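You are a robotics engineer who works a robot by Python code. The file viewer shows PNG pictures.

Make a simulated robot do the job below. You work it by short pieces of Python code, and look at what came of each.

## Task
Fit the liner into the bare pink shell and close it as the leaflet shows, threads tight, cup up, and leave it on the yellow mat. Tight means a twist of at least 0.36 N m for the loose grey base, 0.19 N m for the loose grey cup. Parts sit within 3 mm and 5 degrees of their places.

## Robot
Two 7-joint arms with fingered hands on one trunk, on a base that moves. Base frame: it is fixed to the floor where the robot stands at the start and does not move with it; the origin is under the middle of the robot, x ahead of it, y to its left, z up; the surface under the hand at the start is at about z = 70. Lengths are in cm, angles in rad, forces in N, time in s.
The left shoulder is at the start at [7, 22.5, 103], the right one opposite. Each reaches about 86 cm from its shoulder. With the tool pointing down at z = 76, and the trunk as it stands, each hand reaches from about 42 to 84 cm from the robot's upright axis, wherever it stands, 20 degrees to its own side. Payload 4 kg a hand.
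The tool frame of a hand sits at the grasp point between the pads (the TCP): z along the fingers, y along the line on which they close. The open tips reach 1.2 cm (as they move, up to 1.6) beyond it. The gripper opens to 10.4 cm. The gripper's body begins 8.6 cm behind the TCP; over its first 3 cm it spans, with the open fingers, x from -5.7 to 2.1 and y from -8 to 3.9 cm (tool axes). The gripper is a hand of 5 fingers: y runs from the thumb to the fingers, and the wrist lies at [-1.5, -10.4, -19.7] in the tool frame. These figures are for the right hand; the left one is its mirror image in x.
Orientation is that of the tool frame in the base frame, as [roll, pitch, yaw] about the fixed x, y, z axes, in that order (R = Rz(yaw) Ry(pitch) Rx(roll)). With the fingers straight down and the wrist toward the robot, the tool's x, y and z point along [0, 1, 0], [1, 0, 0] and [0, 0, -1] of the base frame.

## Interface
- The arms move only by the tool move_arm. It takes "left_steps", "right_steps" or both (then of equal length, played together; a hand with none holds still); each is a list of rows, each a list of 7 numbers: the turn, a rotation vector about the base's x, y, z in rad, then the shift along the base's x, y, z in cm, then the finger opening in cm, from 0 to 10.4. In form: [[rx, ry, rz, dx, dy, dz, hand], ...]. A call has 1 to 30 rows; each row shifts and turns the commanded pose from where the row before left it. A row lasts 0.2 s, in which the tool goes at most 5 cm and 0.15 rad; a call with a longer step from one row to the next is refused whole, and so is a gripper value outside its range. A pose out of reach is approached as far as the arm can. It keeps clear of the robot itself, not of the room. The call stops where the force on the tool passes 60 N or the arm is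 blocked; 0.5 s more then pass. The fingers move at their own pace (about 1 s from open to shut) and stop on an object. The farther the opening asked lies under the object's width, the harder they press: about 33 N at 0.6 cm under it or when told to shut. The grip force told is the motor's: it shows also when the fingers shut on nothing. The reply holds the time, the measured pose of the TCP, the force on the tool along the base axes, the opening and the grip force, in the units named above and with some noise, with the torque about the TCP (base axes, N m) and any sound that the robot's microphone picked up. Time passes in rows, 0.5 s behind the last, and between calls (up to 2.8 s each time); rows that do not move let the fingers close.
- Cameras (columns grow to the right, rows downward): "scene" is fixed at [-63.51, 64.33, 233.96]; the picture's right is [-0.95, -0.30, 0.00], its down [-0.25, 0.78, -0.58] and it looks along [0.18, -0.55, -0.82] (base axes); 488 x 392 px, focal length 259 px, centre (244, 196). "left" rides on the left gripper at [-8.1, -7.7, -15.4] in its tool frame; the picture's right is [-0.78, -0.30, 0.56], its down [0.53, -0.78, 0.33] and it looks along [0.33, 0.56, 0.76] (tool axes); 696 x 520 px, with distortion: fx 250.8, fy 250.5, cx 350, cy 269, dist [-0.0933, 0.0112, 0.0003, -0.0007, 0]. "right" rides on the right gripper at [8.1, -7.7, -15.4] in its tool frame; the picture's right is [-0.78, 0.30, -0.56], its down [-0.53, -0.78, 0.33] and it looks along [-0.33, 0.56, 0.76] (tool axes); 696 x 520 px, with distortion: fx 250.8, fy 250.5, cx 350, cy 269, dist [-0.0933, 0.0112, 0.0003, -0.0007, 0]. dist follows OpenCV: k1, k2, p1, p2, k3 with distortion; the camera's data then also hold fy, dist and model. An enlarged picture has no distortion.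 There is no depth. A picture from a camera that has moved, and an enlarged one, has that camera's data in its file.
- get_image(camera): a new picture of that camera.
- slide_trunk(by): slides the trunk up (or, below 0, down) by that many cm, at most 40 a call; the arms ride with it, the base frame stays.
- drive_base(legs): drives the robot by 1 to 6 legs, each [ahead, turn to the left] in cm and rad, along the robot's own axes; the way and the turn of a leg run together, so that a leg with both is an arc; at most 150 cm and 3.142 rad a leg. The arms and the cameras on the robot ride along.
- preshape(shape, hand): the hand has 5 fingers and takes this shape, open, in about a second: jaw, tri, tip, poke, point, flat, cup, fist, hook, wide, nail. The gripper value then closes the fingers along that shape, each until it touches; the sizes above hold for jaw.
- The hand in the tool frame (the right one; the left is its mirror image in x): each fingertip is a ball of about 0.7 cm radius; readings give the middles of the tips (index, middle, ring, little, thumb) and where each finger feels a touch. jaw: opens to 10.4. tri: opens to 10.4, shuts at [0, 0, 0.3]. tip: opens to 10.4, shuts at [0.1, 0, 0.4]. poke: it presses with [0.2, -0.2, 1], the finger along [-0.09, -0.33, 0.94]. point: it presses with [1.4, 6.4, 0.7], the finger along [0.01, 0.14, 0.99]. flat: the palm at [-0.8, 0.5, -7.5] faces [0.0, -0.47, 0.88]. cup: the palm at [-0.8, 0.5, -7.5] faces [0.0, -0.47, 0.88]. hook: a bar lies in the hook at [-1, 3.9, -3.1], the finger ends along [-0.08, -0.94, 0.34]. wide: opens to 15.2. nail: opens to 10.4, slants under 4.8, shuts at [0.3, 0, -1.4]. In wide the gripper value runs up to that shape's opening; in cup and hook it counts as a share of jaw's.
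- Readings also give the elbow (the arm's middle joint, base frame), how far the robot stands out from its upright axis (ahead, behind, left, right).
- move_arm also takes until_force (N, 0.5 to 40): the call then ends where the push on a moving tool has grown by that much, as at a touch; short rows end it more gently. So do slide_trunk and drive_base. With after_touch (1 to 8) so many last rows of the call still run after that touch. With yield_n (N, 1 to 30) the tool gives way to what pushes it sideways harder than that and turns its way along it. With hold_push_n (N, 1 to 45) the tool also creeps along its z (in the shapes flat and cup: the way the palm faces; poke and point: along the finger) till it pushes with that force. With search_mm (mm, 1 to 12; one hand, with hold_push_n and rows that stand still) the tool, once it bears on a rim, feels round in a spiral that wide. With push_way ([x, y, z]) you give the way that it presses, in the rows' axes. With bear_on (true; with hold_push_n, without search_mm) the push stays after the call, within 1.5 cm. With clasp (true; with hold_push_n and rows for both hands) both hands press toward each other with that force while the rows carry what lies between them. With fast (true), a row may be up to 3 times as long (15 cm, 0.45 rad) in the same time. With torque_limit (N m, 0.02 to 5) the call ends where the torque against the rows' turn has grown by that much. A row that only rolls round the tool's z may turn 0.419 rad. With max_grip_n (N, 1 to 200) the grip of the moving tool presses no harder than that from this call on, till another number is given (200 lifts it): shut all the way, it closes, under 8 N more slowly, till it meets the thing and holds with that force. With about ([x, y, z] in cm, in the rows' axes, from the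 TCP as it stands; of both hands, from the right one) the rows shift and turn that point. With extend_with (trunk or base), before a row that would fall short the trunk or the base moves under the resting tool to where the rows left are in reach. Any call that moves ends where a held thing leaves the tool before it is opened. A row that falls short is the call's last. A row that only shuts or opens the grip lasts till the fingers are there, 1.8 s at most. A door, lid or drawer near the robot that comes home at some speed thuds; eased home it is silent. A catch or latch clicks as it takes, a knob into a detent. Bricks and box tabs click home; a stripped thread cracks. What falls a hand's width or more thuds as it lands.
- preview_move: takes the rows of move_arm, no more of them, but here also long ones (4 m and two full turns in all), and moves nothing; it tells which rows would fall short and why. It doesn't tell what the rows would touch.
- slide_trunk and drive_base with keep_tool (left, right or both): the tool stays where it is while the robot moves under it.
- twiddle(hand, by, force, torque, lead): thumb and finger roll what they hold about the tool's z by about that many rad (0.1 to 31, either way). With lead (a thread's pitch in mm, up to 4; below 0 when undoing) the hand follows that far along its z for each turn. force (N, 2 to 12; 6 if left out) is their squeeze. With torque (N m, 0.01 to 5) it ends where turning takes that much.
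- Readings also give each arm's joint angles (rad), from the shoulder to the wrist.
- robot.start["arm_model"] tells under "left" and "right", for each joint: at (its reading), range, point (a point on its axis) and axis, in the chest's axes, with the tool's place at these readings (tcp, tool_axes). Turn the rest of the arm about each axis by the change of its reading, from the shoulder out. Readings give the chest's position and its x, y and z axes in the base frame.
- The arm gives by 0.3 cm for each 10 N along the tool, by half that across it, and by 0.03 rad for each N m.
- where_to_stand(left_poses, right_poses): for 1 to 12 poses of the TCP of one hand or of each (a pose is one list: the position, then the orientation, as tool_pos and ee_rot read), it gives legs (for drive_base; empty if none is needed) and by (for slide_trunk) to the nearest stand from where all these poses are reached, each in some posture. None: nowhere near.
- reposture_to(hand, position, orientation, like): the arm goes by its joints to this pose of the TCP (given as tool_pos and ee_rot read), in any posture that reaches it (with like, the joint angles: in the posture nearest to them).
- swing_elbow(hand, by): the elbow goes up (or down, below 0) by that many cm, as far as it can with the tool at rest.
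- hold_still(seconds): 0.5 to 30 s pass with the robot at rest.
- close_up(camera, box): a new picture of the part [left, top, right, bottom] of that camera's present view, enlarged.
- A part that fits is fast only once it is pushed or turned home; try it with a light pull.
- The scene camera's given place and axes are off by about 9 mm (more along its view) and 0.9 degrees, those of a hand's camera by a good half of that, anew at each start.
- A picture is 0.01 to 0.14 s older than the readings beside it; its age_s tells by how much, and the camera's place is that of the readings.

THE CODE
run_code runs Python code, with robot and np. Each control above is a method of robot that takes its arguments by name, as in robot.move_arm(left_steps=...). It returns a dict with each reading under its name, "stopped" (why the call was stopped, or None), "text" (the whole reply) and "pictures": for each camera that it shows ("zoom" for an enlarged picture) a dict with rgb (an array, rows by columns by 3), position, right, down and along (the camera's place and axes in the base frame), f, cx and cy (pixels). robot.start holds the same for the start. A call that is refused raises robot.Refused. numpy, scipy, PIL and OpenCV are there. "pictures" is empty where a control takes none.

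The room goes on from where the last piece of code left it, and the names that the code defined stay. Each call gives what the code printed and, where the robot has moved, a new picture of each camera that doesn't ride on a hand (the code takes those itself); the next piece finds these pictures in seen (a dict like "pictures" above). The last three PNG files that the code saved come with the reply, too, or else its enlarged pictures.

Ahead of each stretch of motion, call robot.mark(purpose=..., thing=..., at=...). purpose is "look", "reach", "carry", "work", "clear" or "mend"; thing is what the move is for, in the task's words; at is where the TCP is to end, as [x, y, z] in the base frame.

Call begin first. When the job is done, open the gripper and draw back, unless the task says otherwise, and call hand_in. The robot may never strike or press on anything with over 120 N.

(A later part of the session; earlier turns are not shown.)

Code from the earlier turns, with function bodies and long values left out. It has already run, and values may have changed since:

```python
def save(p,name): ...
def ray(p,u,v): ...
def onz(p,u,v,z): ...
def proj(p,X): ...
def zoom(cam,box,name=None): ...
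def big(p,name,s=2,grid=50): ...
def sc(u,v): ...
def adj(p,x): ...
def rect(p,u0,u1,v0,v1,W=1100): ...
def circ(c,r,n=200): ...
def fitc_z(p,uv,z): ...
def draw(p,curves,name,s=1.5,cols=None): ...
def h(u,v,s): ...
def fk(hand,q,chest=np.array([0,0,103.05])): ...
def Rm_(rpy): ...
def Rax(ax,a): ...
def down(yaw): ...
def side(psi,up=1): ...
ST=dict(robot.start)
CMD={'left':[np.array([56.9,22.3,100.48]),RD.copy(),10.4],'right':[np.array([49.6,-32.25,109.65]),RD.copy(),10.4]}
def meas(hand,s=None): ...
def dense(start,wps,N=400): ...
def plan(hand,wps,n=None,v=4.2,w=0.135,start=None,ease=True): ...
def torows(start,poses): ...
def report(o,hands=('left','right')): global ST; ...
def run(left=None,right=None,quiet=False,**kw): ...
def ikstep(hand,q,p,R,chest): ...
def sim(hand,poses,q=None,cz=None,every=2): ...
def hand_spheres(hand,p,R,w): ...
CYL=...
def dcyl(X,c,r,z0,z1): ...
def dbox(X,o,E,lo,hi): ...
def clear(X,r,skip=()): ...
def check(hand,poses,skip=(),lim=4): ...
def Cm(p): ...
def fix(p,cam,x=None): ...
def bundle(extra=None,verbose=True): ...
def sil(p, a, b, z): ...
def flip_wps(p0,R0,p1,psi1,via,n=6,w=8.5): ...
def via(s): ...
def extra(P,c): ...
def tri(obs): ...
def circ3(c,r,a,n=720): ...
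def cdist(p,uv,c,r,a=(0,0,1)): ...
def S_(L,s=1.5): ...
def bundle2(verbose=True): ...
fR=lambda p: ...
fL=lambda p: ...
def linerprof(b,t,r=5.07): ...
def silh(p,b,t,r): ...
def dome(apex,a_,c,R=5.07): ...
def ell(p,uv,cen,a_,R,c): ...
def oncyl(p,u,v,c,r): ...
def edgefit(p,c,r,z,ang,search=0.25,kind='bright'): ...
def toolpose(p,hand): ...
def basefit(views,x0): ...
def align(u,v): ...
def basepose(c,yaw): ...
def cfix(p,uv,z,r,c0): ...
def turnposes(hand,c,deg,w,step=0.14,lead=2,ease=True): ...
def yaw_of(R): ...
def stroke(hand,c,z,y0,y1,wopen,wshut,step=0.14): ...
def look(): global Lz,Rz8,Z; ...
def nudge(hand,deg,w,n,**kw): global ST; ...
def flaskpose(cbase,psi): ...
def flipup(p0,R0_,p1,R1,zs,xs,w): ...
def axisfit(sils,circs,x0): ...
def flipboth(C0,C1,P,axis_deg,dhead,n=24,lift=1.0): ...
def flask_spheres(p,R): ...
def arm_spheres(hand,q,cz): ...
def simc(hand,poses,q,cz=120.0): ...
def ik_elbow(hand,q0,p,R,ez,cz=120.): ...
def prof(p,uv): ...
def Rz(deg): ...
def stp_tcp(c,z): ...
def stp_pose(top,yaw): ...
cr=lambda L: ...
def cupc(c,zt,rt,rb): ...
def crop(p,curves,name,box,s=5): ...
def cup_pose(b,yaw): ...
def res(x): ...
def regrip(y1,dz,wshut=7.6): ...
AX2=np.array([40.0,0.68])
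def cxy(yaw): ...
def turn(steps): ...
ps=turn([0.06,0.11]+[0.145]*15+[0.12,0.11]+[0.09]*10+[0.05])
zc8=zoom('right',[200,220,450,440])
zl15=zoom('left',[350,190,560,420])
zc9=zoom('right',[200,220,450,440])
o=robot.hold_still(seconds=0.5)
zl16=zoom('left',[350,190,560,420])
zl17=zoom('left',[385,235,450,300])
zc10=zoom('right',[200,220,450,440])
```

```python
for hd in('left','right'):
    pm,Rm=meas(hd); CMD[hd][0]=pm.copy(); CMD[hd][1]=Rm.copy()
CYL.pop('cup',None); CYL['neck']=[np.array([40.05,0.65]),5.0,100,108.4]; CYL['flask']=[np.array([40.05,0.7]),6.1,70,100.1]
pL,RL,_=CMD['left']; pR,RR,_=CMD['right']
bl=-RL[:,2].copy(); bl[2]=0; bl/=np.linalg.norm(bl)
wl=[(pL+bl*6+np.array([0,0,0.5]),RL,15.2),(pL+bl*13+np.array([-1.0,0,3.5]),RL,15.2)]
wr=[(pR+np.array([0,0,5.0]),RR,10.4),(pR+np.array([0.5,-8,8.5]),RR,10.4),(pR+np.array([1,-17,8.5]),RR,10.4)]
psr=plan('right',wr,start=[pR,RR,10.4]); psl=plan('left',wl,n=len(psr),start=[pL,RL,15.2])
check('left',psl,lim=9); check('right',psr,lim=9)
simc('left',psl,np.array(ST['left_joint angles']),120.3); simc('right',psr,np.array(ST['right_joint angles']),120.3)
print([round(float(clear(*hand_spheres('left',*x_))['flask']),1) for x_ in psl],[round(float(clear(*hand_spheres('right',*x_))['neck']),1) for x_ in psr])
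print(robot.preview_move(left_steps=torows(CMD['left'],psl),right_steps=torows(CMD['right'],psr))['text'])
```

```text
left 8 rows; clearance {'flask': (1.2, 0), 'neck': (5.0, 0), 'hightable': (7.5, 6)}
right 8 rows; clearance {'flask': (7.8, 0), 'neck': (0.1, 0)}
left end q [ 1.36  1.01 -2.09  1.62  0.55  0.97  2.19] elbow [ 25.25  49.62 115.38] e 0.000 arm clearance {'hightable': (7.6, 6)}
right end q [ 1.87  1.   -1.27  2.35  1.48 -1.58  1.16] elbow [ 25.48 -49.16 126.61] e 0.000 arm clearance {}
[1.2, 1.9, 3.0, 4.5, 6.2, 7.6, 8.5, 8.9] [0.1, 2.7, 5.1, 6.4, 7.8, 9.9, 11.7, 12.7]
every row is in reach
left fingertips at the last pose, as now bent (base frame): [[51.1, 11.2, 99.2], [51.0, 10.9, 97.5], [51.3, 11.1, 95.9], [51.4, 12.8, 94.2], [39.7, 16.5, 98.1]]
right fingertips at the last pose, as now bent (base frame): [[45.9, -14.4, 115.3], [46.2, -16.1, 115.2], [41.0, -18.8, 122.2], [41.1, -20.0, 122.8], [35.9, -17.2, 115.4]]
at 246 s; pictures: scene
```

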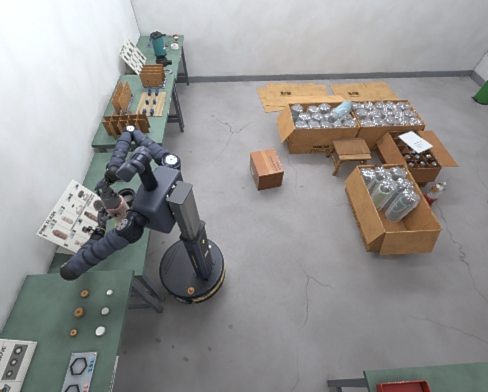

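```python
robot.mark(purpose='clear',thing='flask',at=[float(v) for v in psr[-1][0]])
o=run(left=[(pL,RL,9.0),(pL,RL,15.2)],right=[(pR,RR,10.4),(pR,RR,10.4)])
if not o['stopped'] and ST['left_width']>14.0 and ST['right_width']>9.5:
    o=run(left=psl,right=psr)
pr=robot.get_image(camera='right')['pictures']['right']; big(pr,'r.png',1.5)
pl=robot.get_image(camera='left')['pictures']['left']; big(pl,'l.png',1.5)
zs13=zoom('scene',[70,140,170,260]); big(zs13,'ss.png',1.5)
```

```text
t 252.1 stopped: None chest [-0.06, 0.0, 120.34]
left pos [41.05  1.94 94.87] err [-0.07  0.02 -0.06] roterr [0.05 0.13 0.4 ] F [-0.8, 0.1, -0.1] T [0.0, 0.0, -0.04] w 15.2 g 0.1
   q [1.148, 0.855, -1.96, 1.78, 0.73, 0.693, 1.862] elbow [27.96, 45.98, 110.28]
right pos [ 39.84   0.76 107.25] err [-0.04 -0.03 -0.06] roterr [ 0.01 -0.06 -0.92] F [-0.7, -0.3, -0.5] T [0.02, -0.02, -0.02] w 9.45 g 0.0
   q [1.796, 0.38, -1.522, 2.264, 1.171, -1.62, 1.696] elbow [37.81, -32.95, 127.4]
   > left_mean force: [-0.1, 0.17, -3.58]
   > right_mean force: [0.11, 0.04, 0.1]
   > left joints allow a turn about the tool's z of: [2.094, -0.873]
   > right joints allow a turn about the tool's z of: [1.92, -4.363]
at 255 s; pictures: scene, r.png, l.png, ss.png
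```

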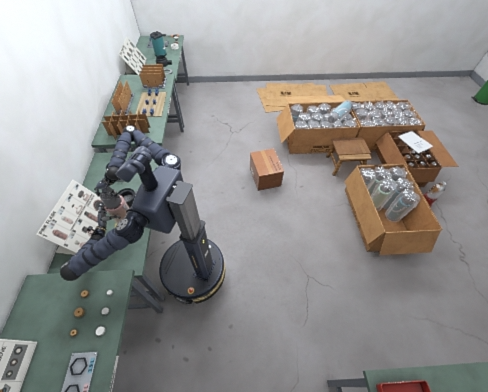

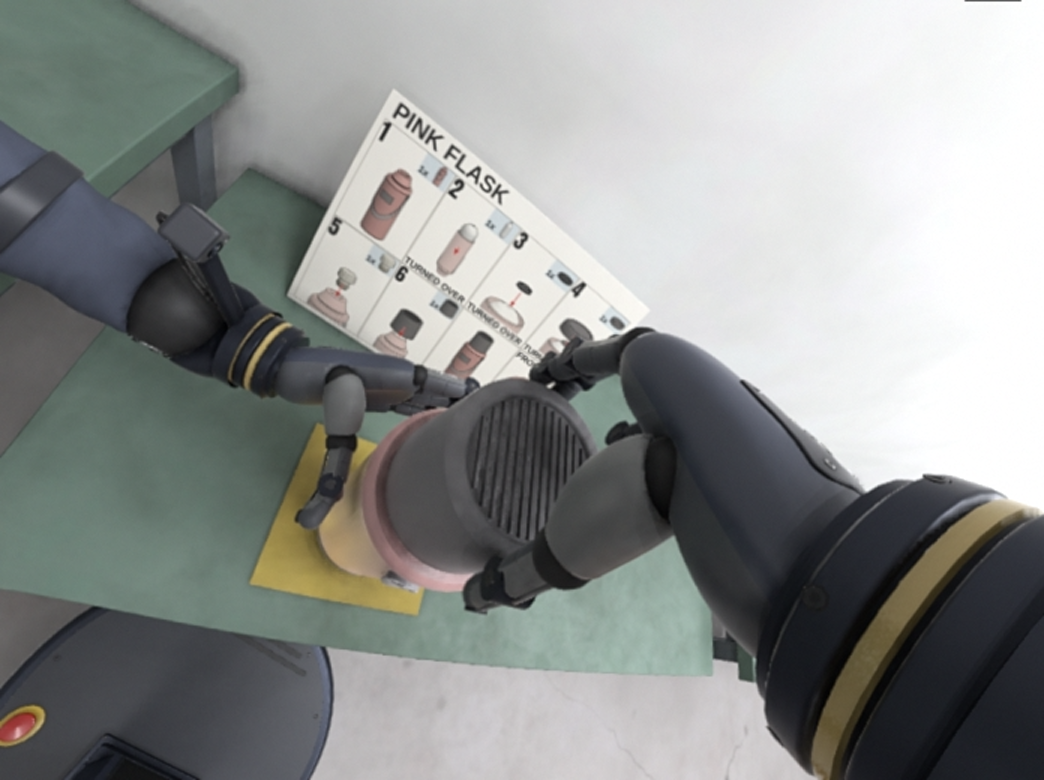

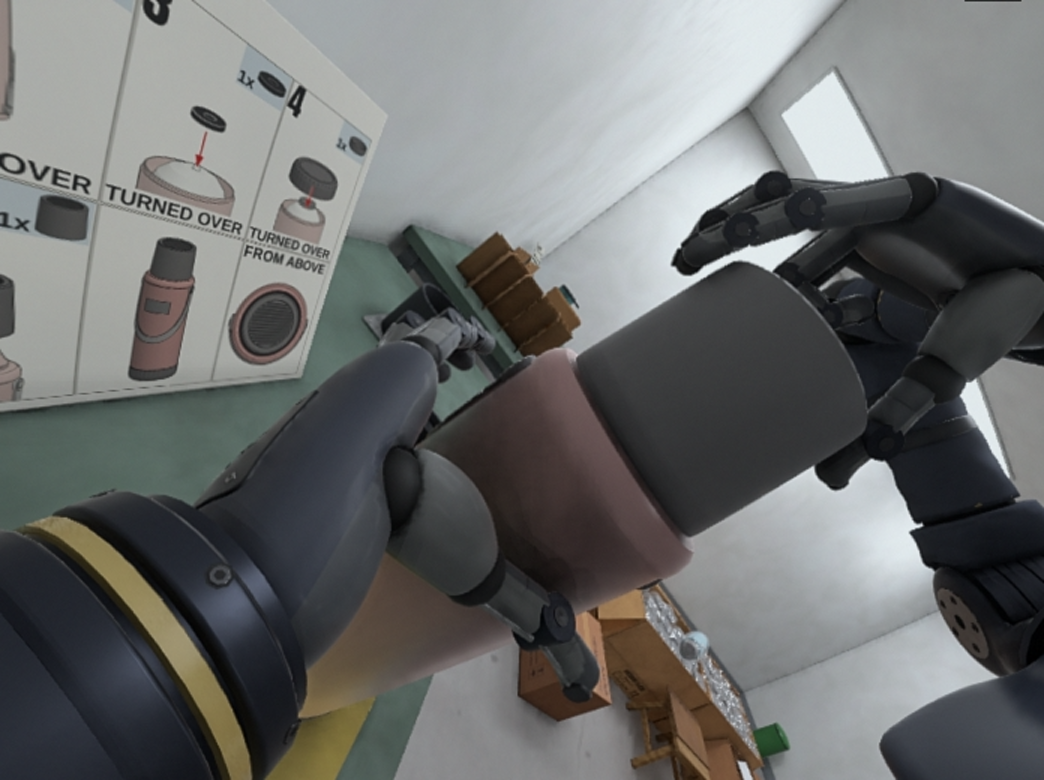

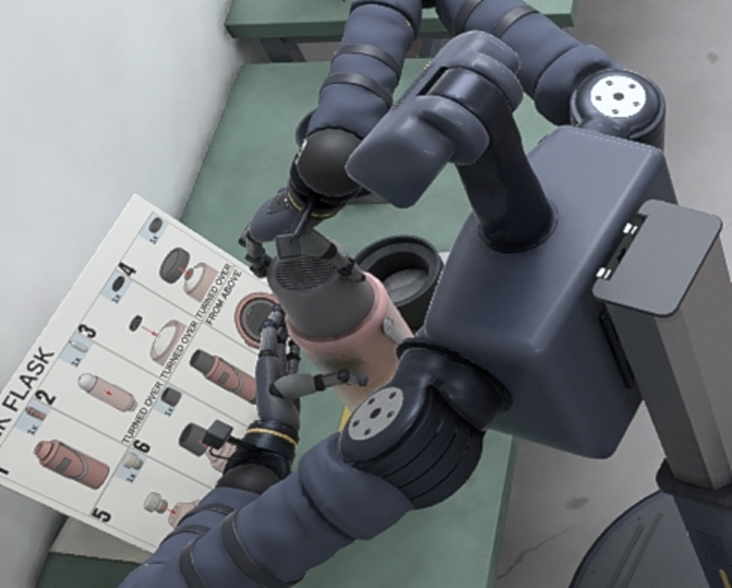

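```python
print(ST['right_fingertips'])
robot.mark(purpose='clear',thing='flask',at=[float(v) for v in psr[-1][0]])
o=run(left=psl,right=psr)
pr=robot.get_image(camera='right')['pictures']['right']; big(pr,'r.png',1.5)
pl=robot.get_image(camera='left')['pictures']['left']; big(pl,'l.png',1.5)
zs13=zoom('scene',[70,140,170,260]); big(zs13,'ss.png',1.5)
```

```text
[[0.87, 5.75, 0.22], [-0.88, 5.92, 0.35], [-2.51, -0.72, -5.64], [-3.64, -0.93, -6.29], [0.0, -6.06, 0.13]]
t 257.4 stopped: None chest [-0.04, 0.0, 120.32]
left pos [45.63 13.75 98.44] err [-0.04  0.07  0.01] roterr [0.05 0.13 0.4 ] F [0.9, 0.1, -0.5] T [0.0, 0.01, -0.01] w 15.2 g 0.0
   q [1.344, 1.031, -2.066, 1.632, 0.531, 0.955, 2.203] elbow [24.58, 50.1, 114.96]
right pos [ 40.97 -16.4  115.74] err [ 0.09 -0.19 -0.07] roterr [ 0.01 -0.06 -0.92] F [0.3, -0.3, 1.1] T [-0.01, 0.02, 0.0] w 9.45 g 0.1
   q [1.869, 0.995, -1.272, 2.353, 1.473, -1.593, 1.18] elbow [25.16, -49.09, 126.65]
   > left joints allow a turn about the tool's z of: [1.571, -0.698]
   > right joints allow a turn about the tool's z of: [2.443, -3.84]
at 260 s; pictures: scene, r.png, l.png, ss.png
```

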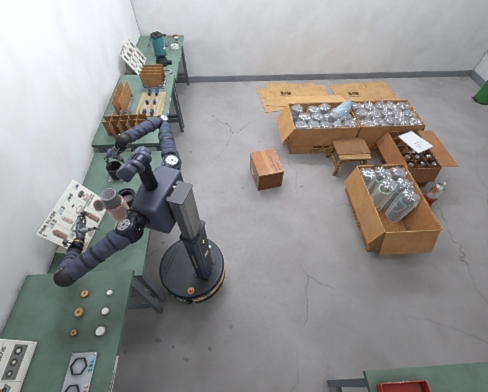

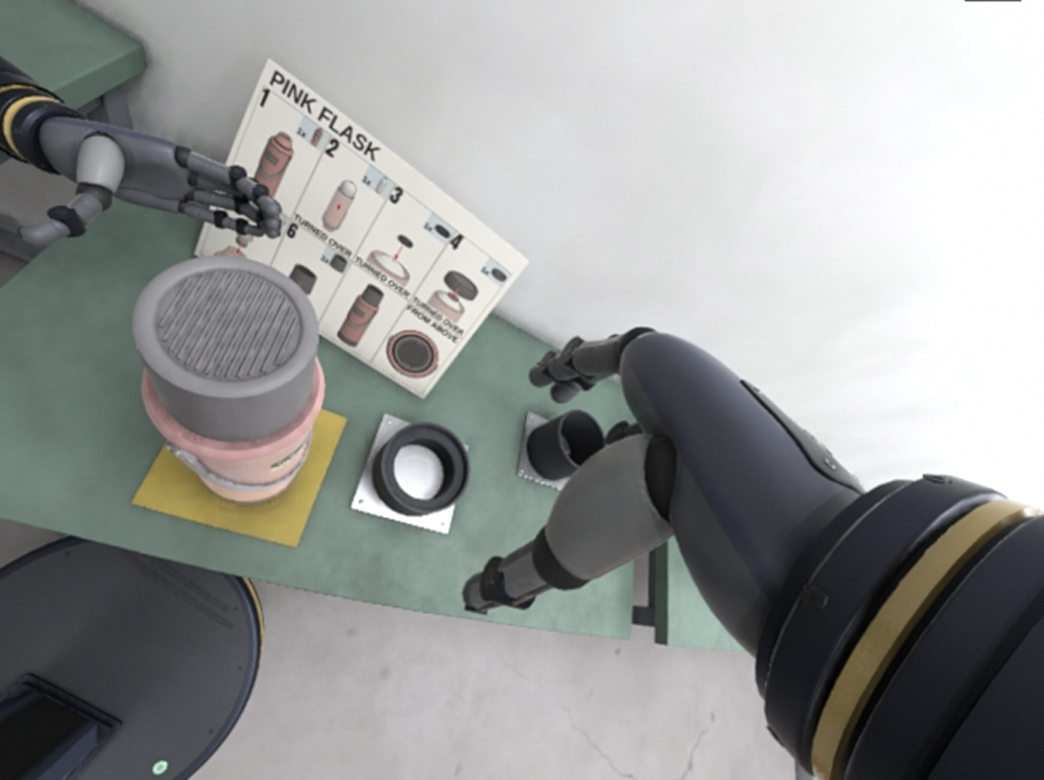

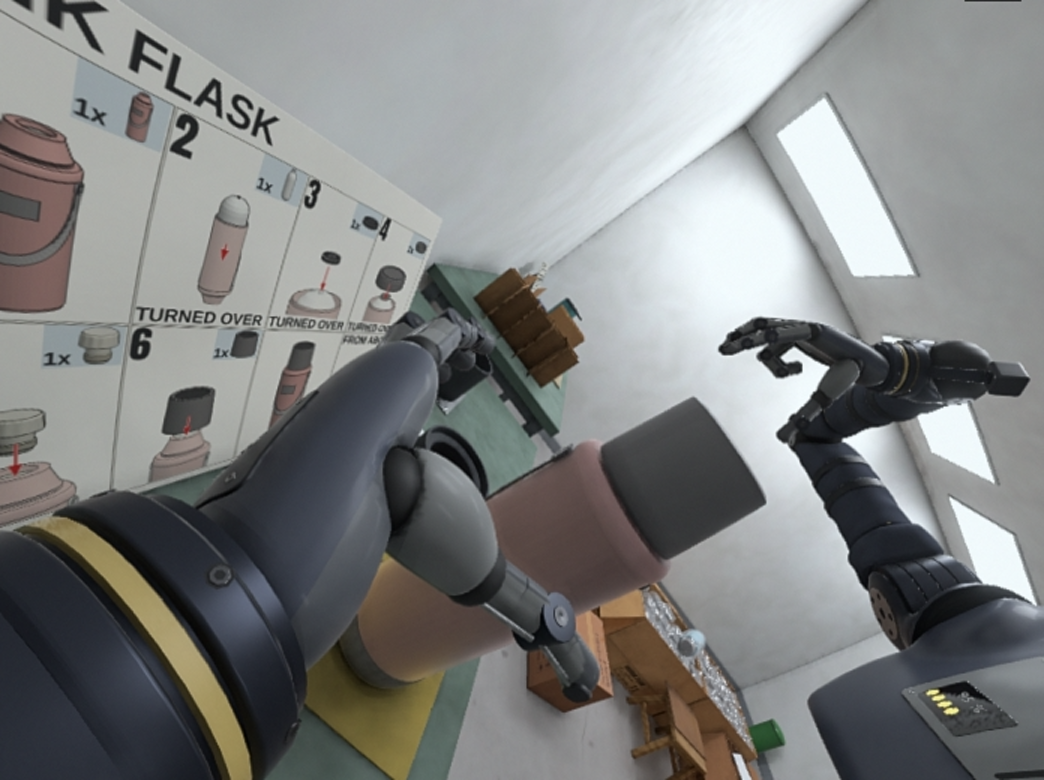

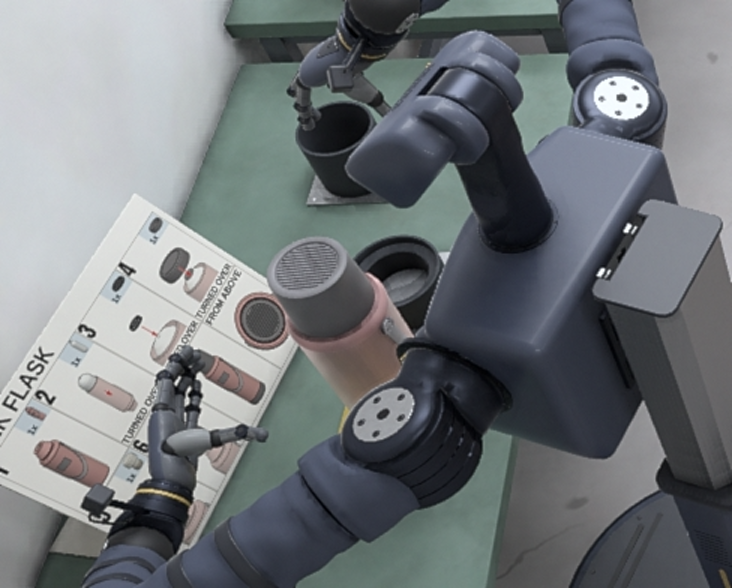

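```python
a_=zoom('left',[195,370,335,500]); big(a_,'a.png',1.5)
b_=zoom('left',[360,250,530,410]); big(b_,'b.png',1.5)
c_=zoom('right',[70,150,270,380]); big(c_,'c.png',1.5)
```

```text
at 264 s; pictures: a.png, b.png, c.png
```

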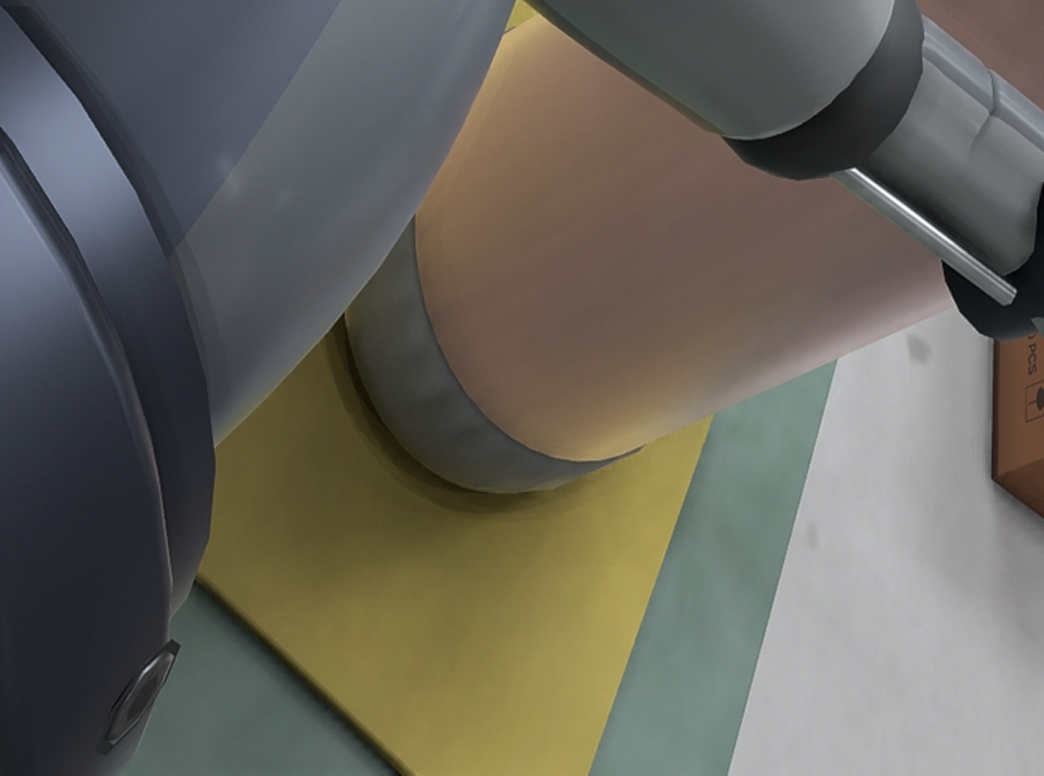

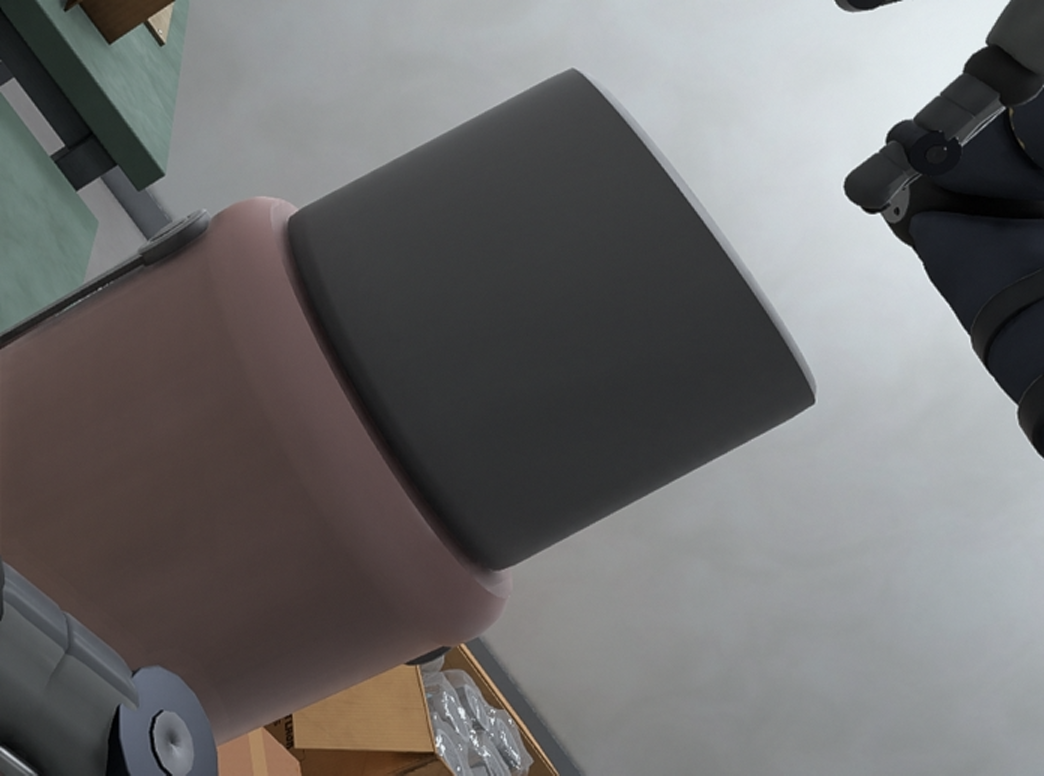

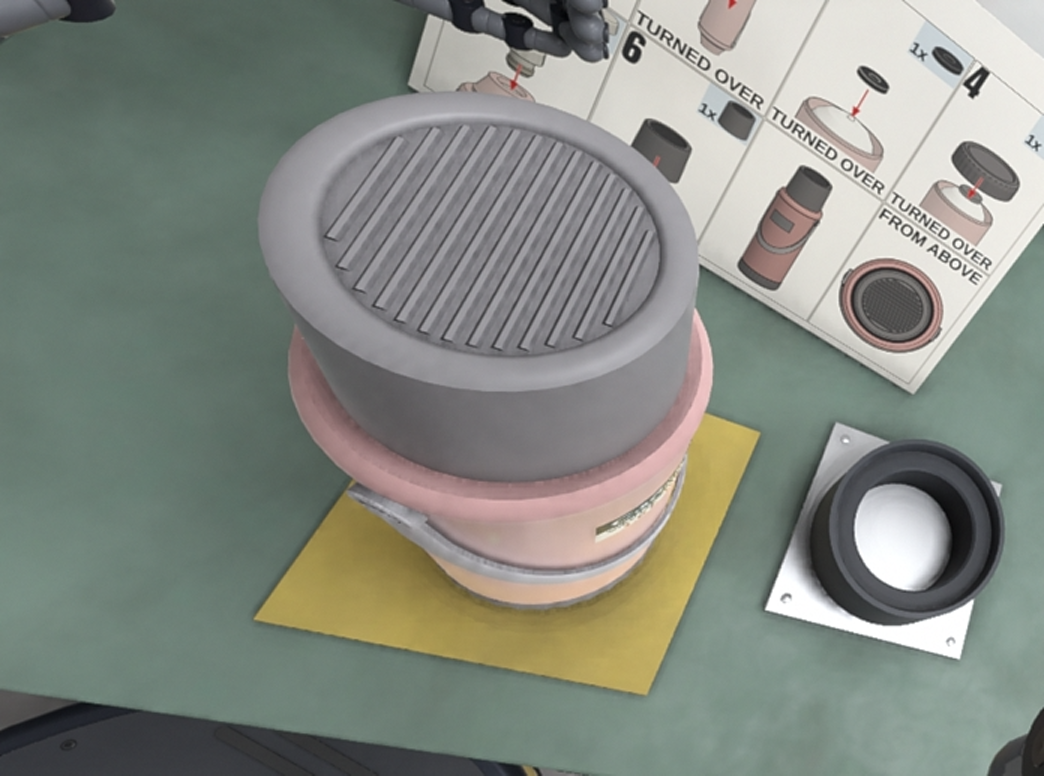

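Request:
hand_in()

```text
Handed in.
```

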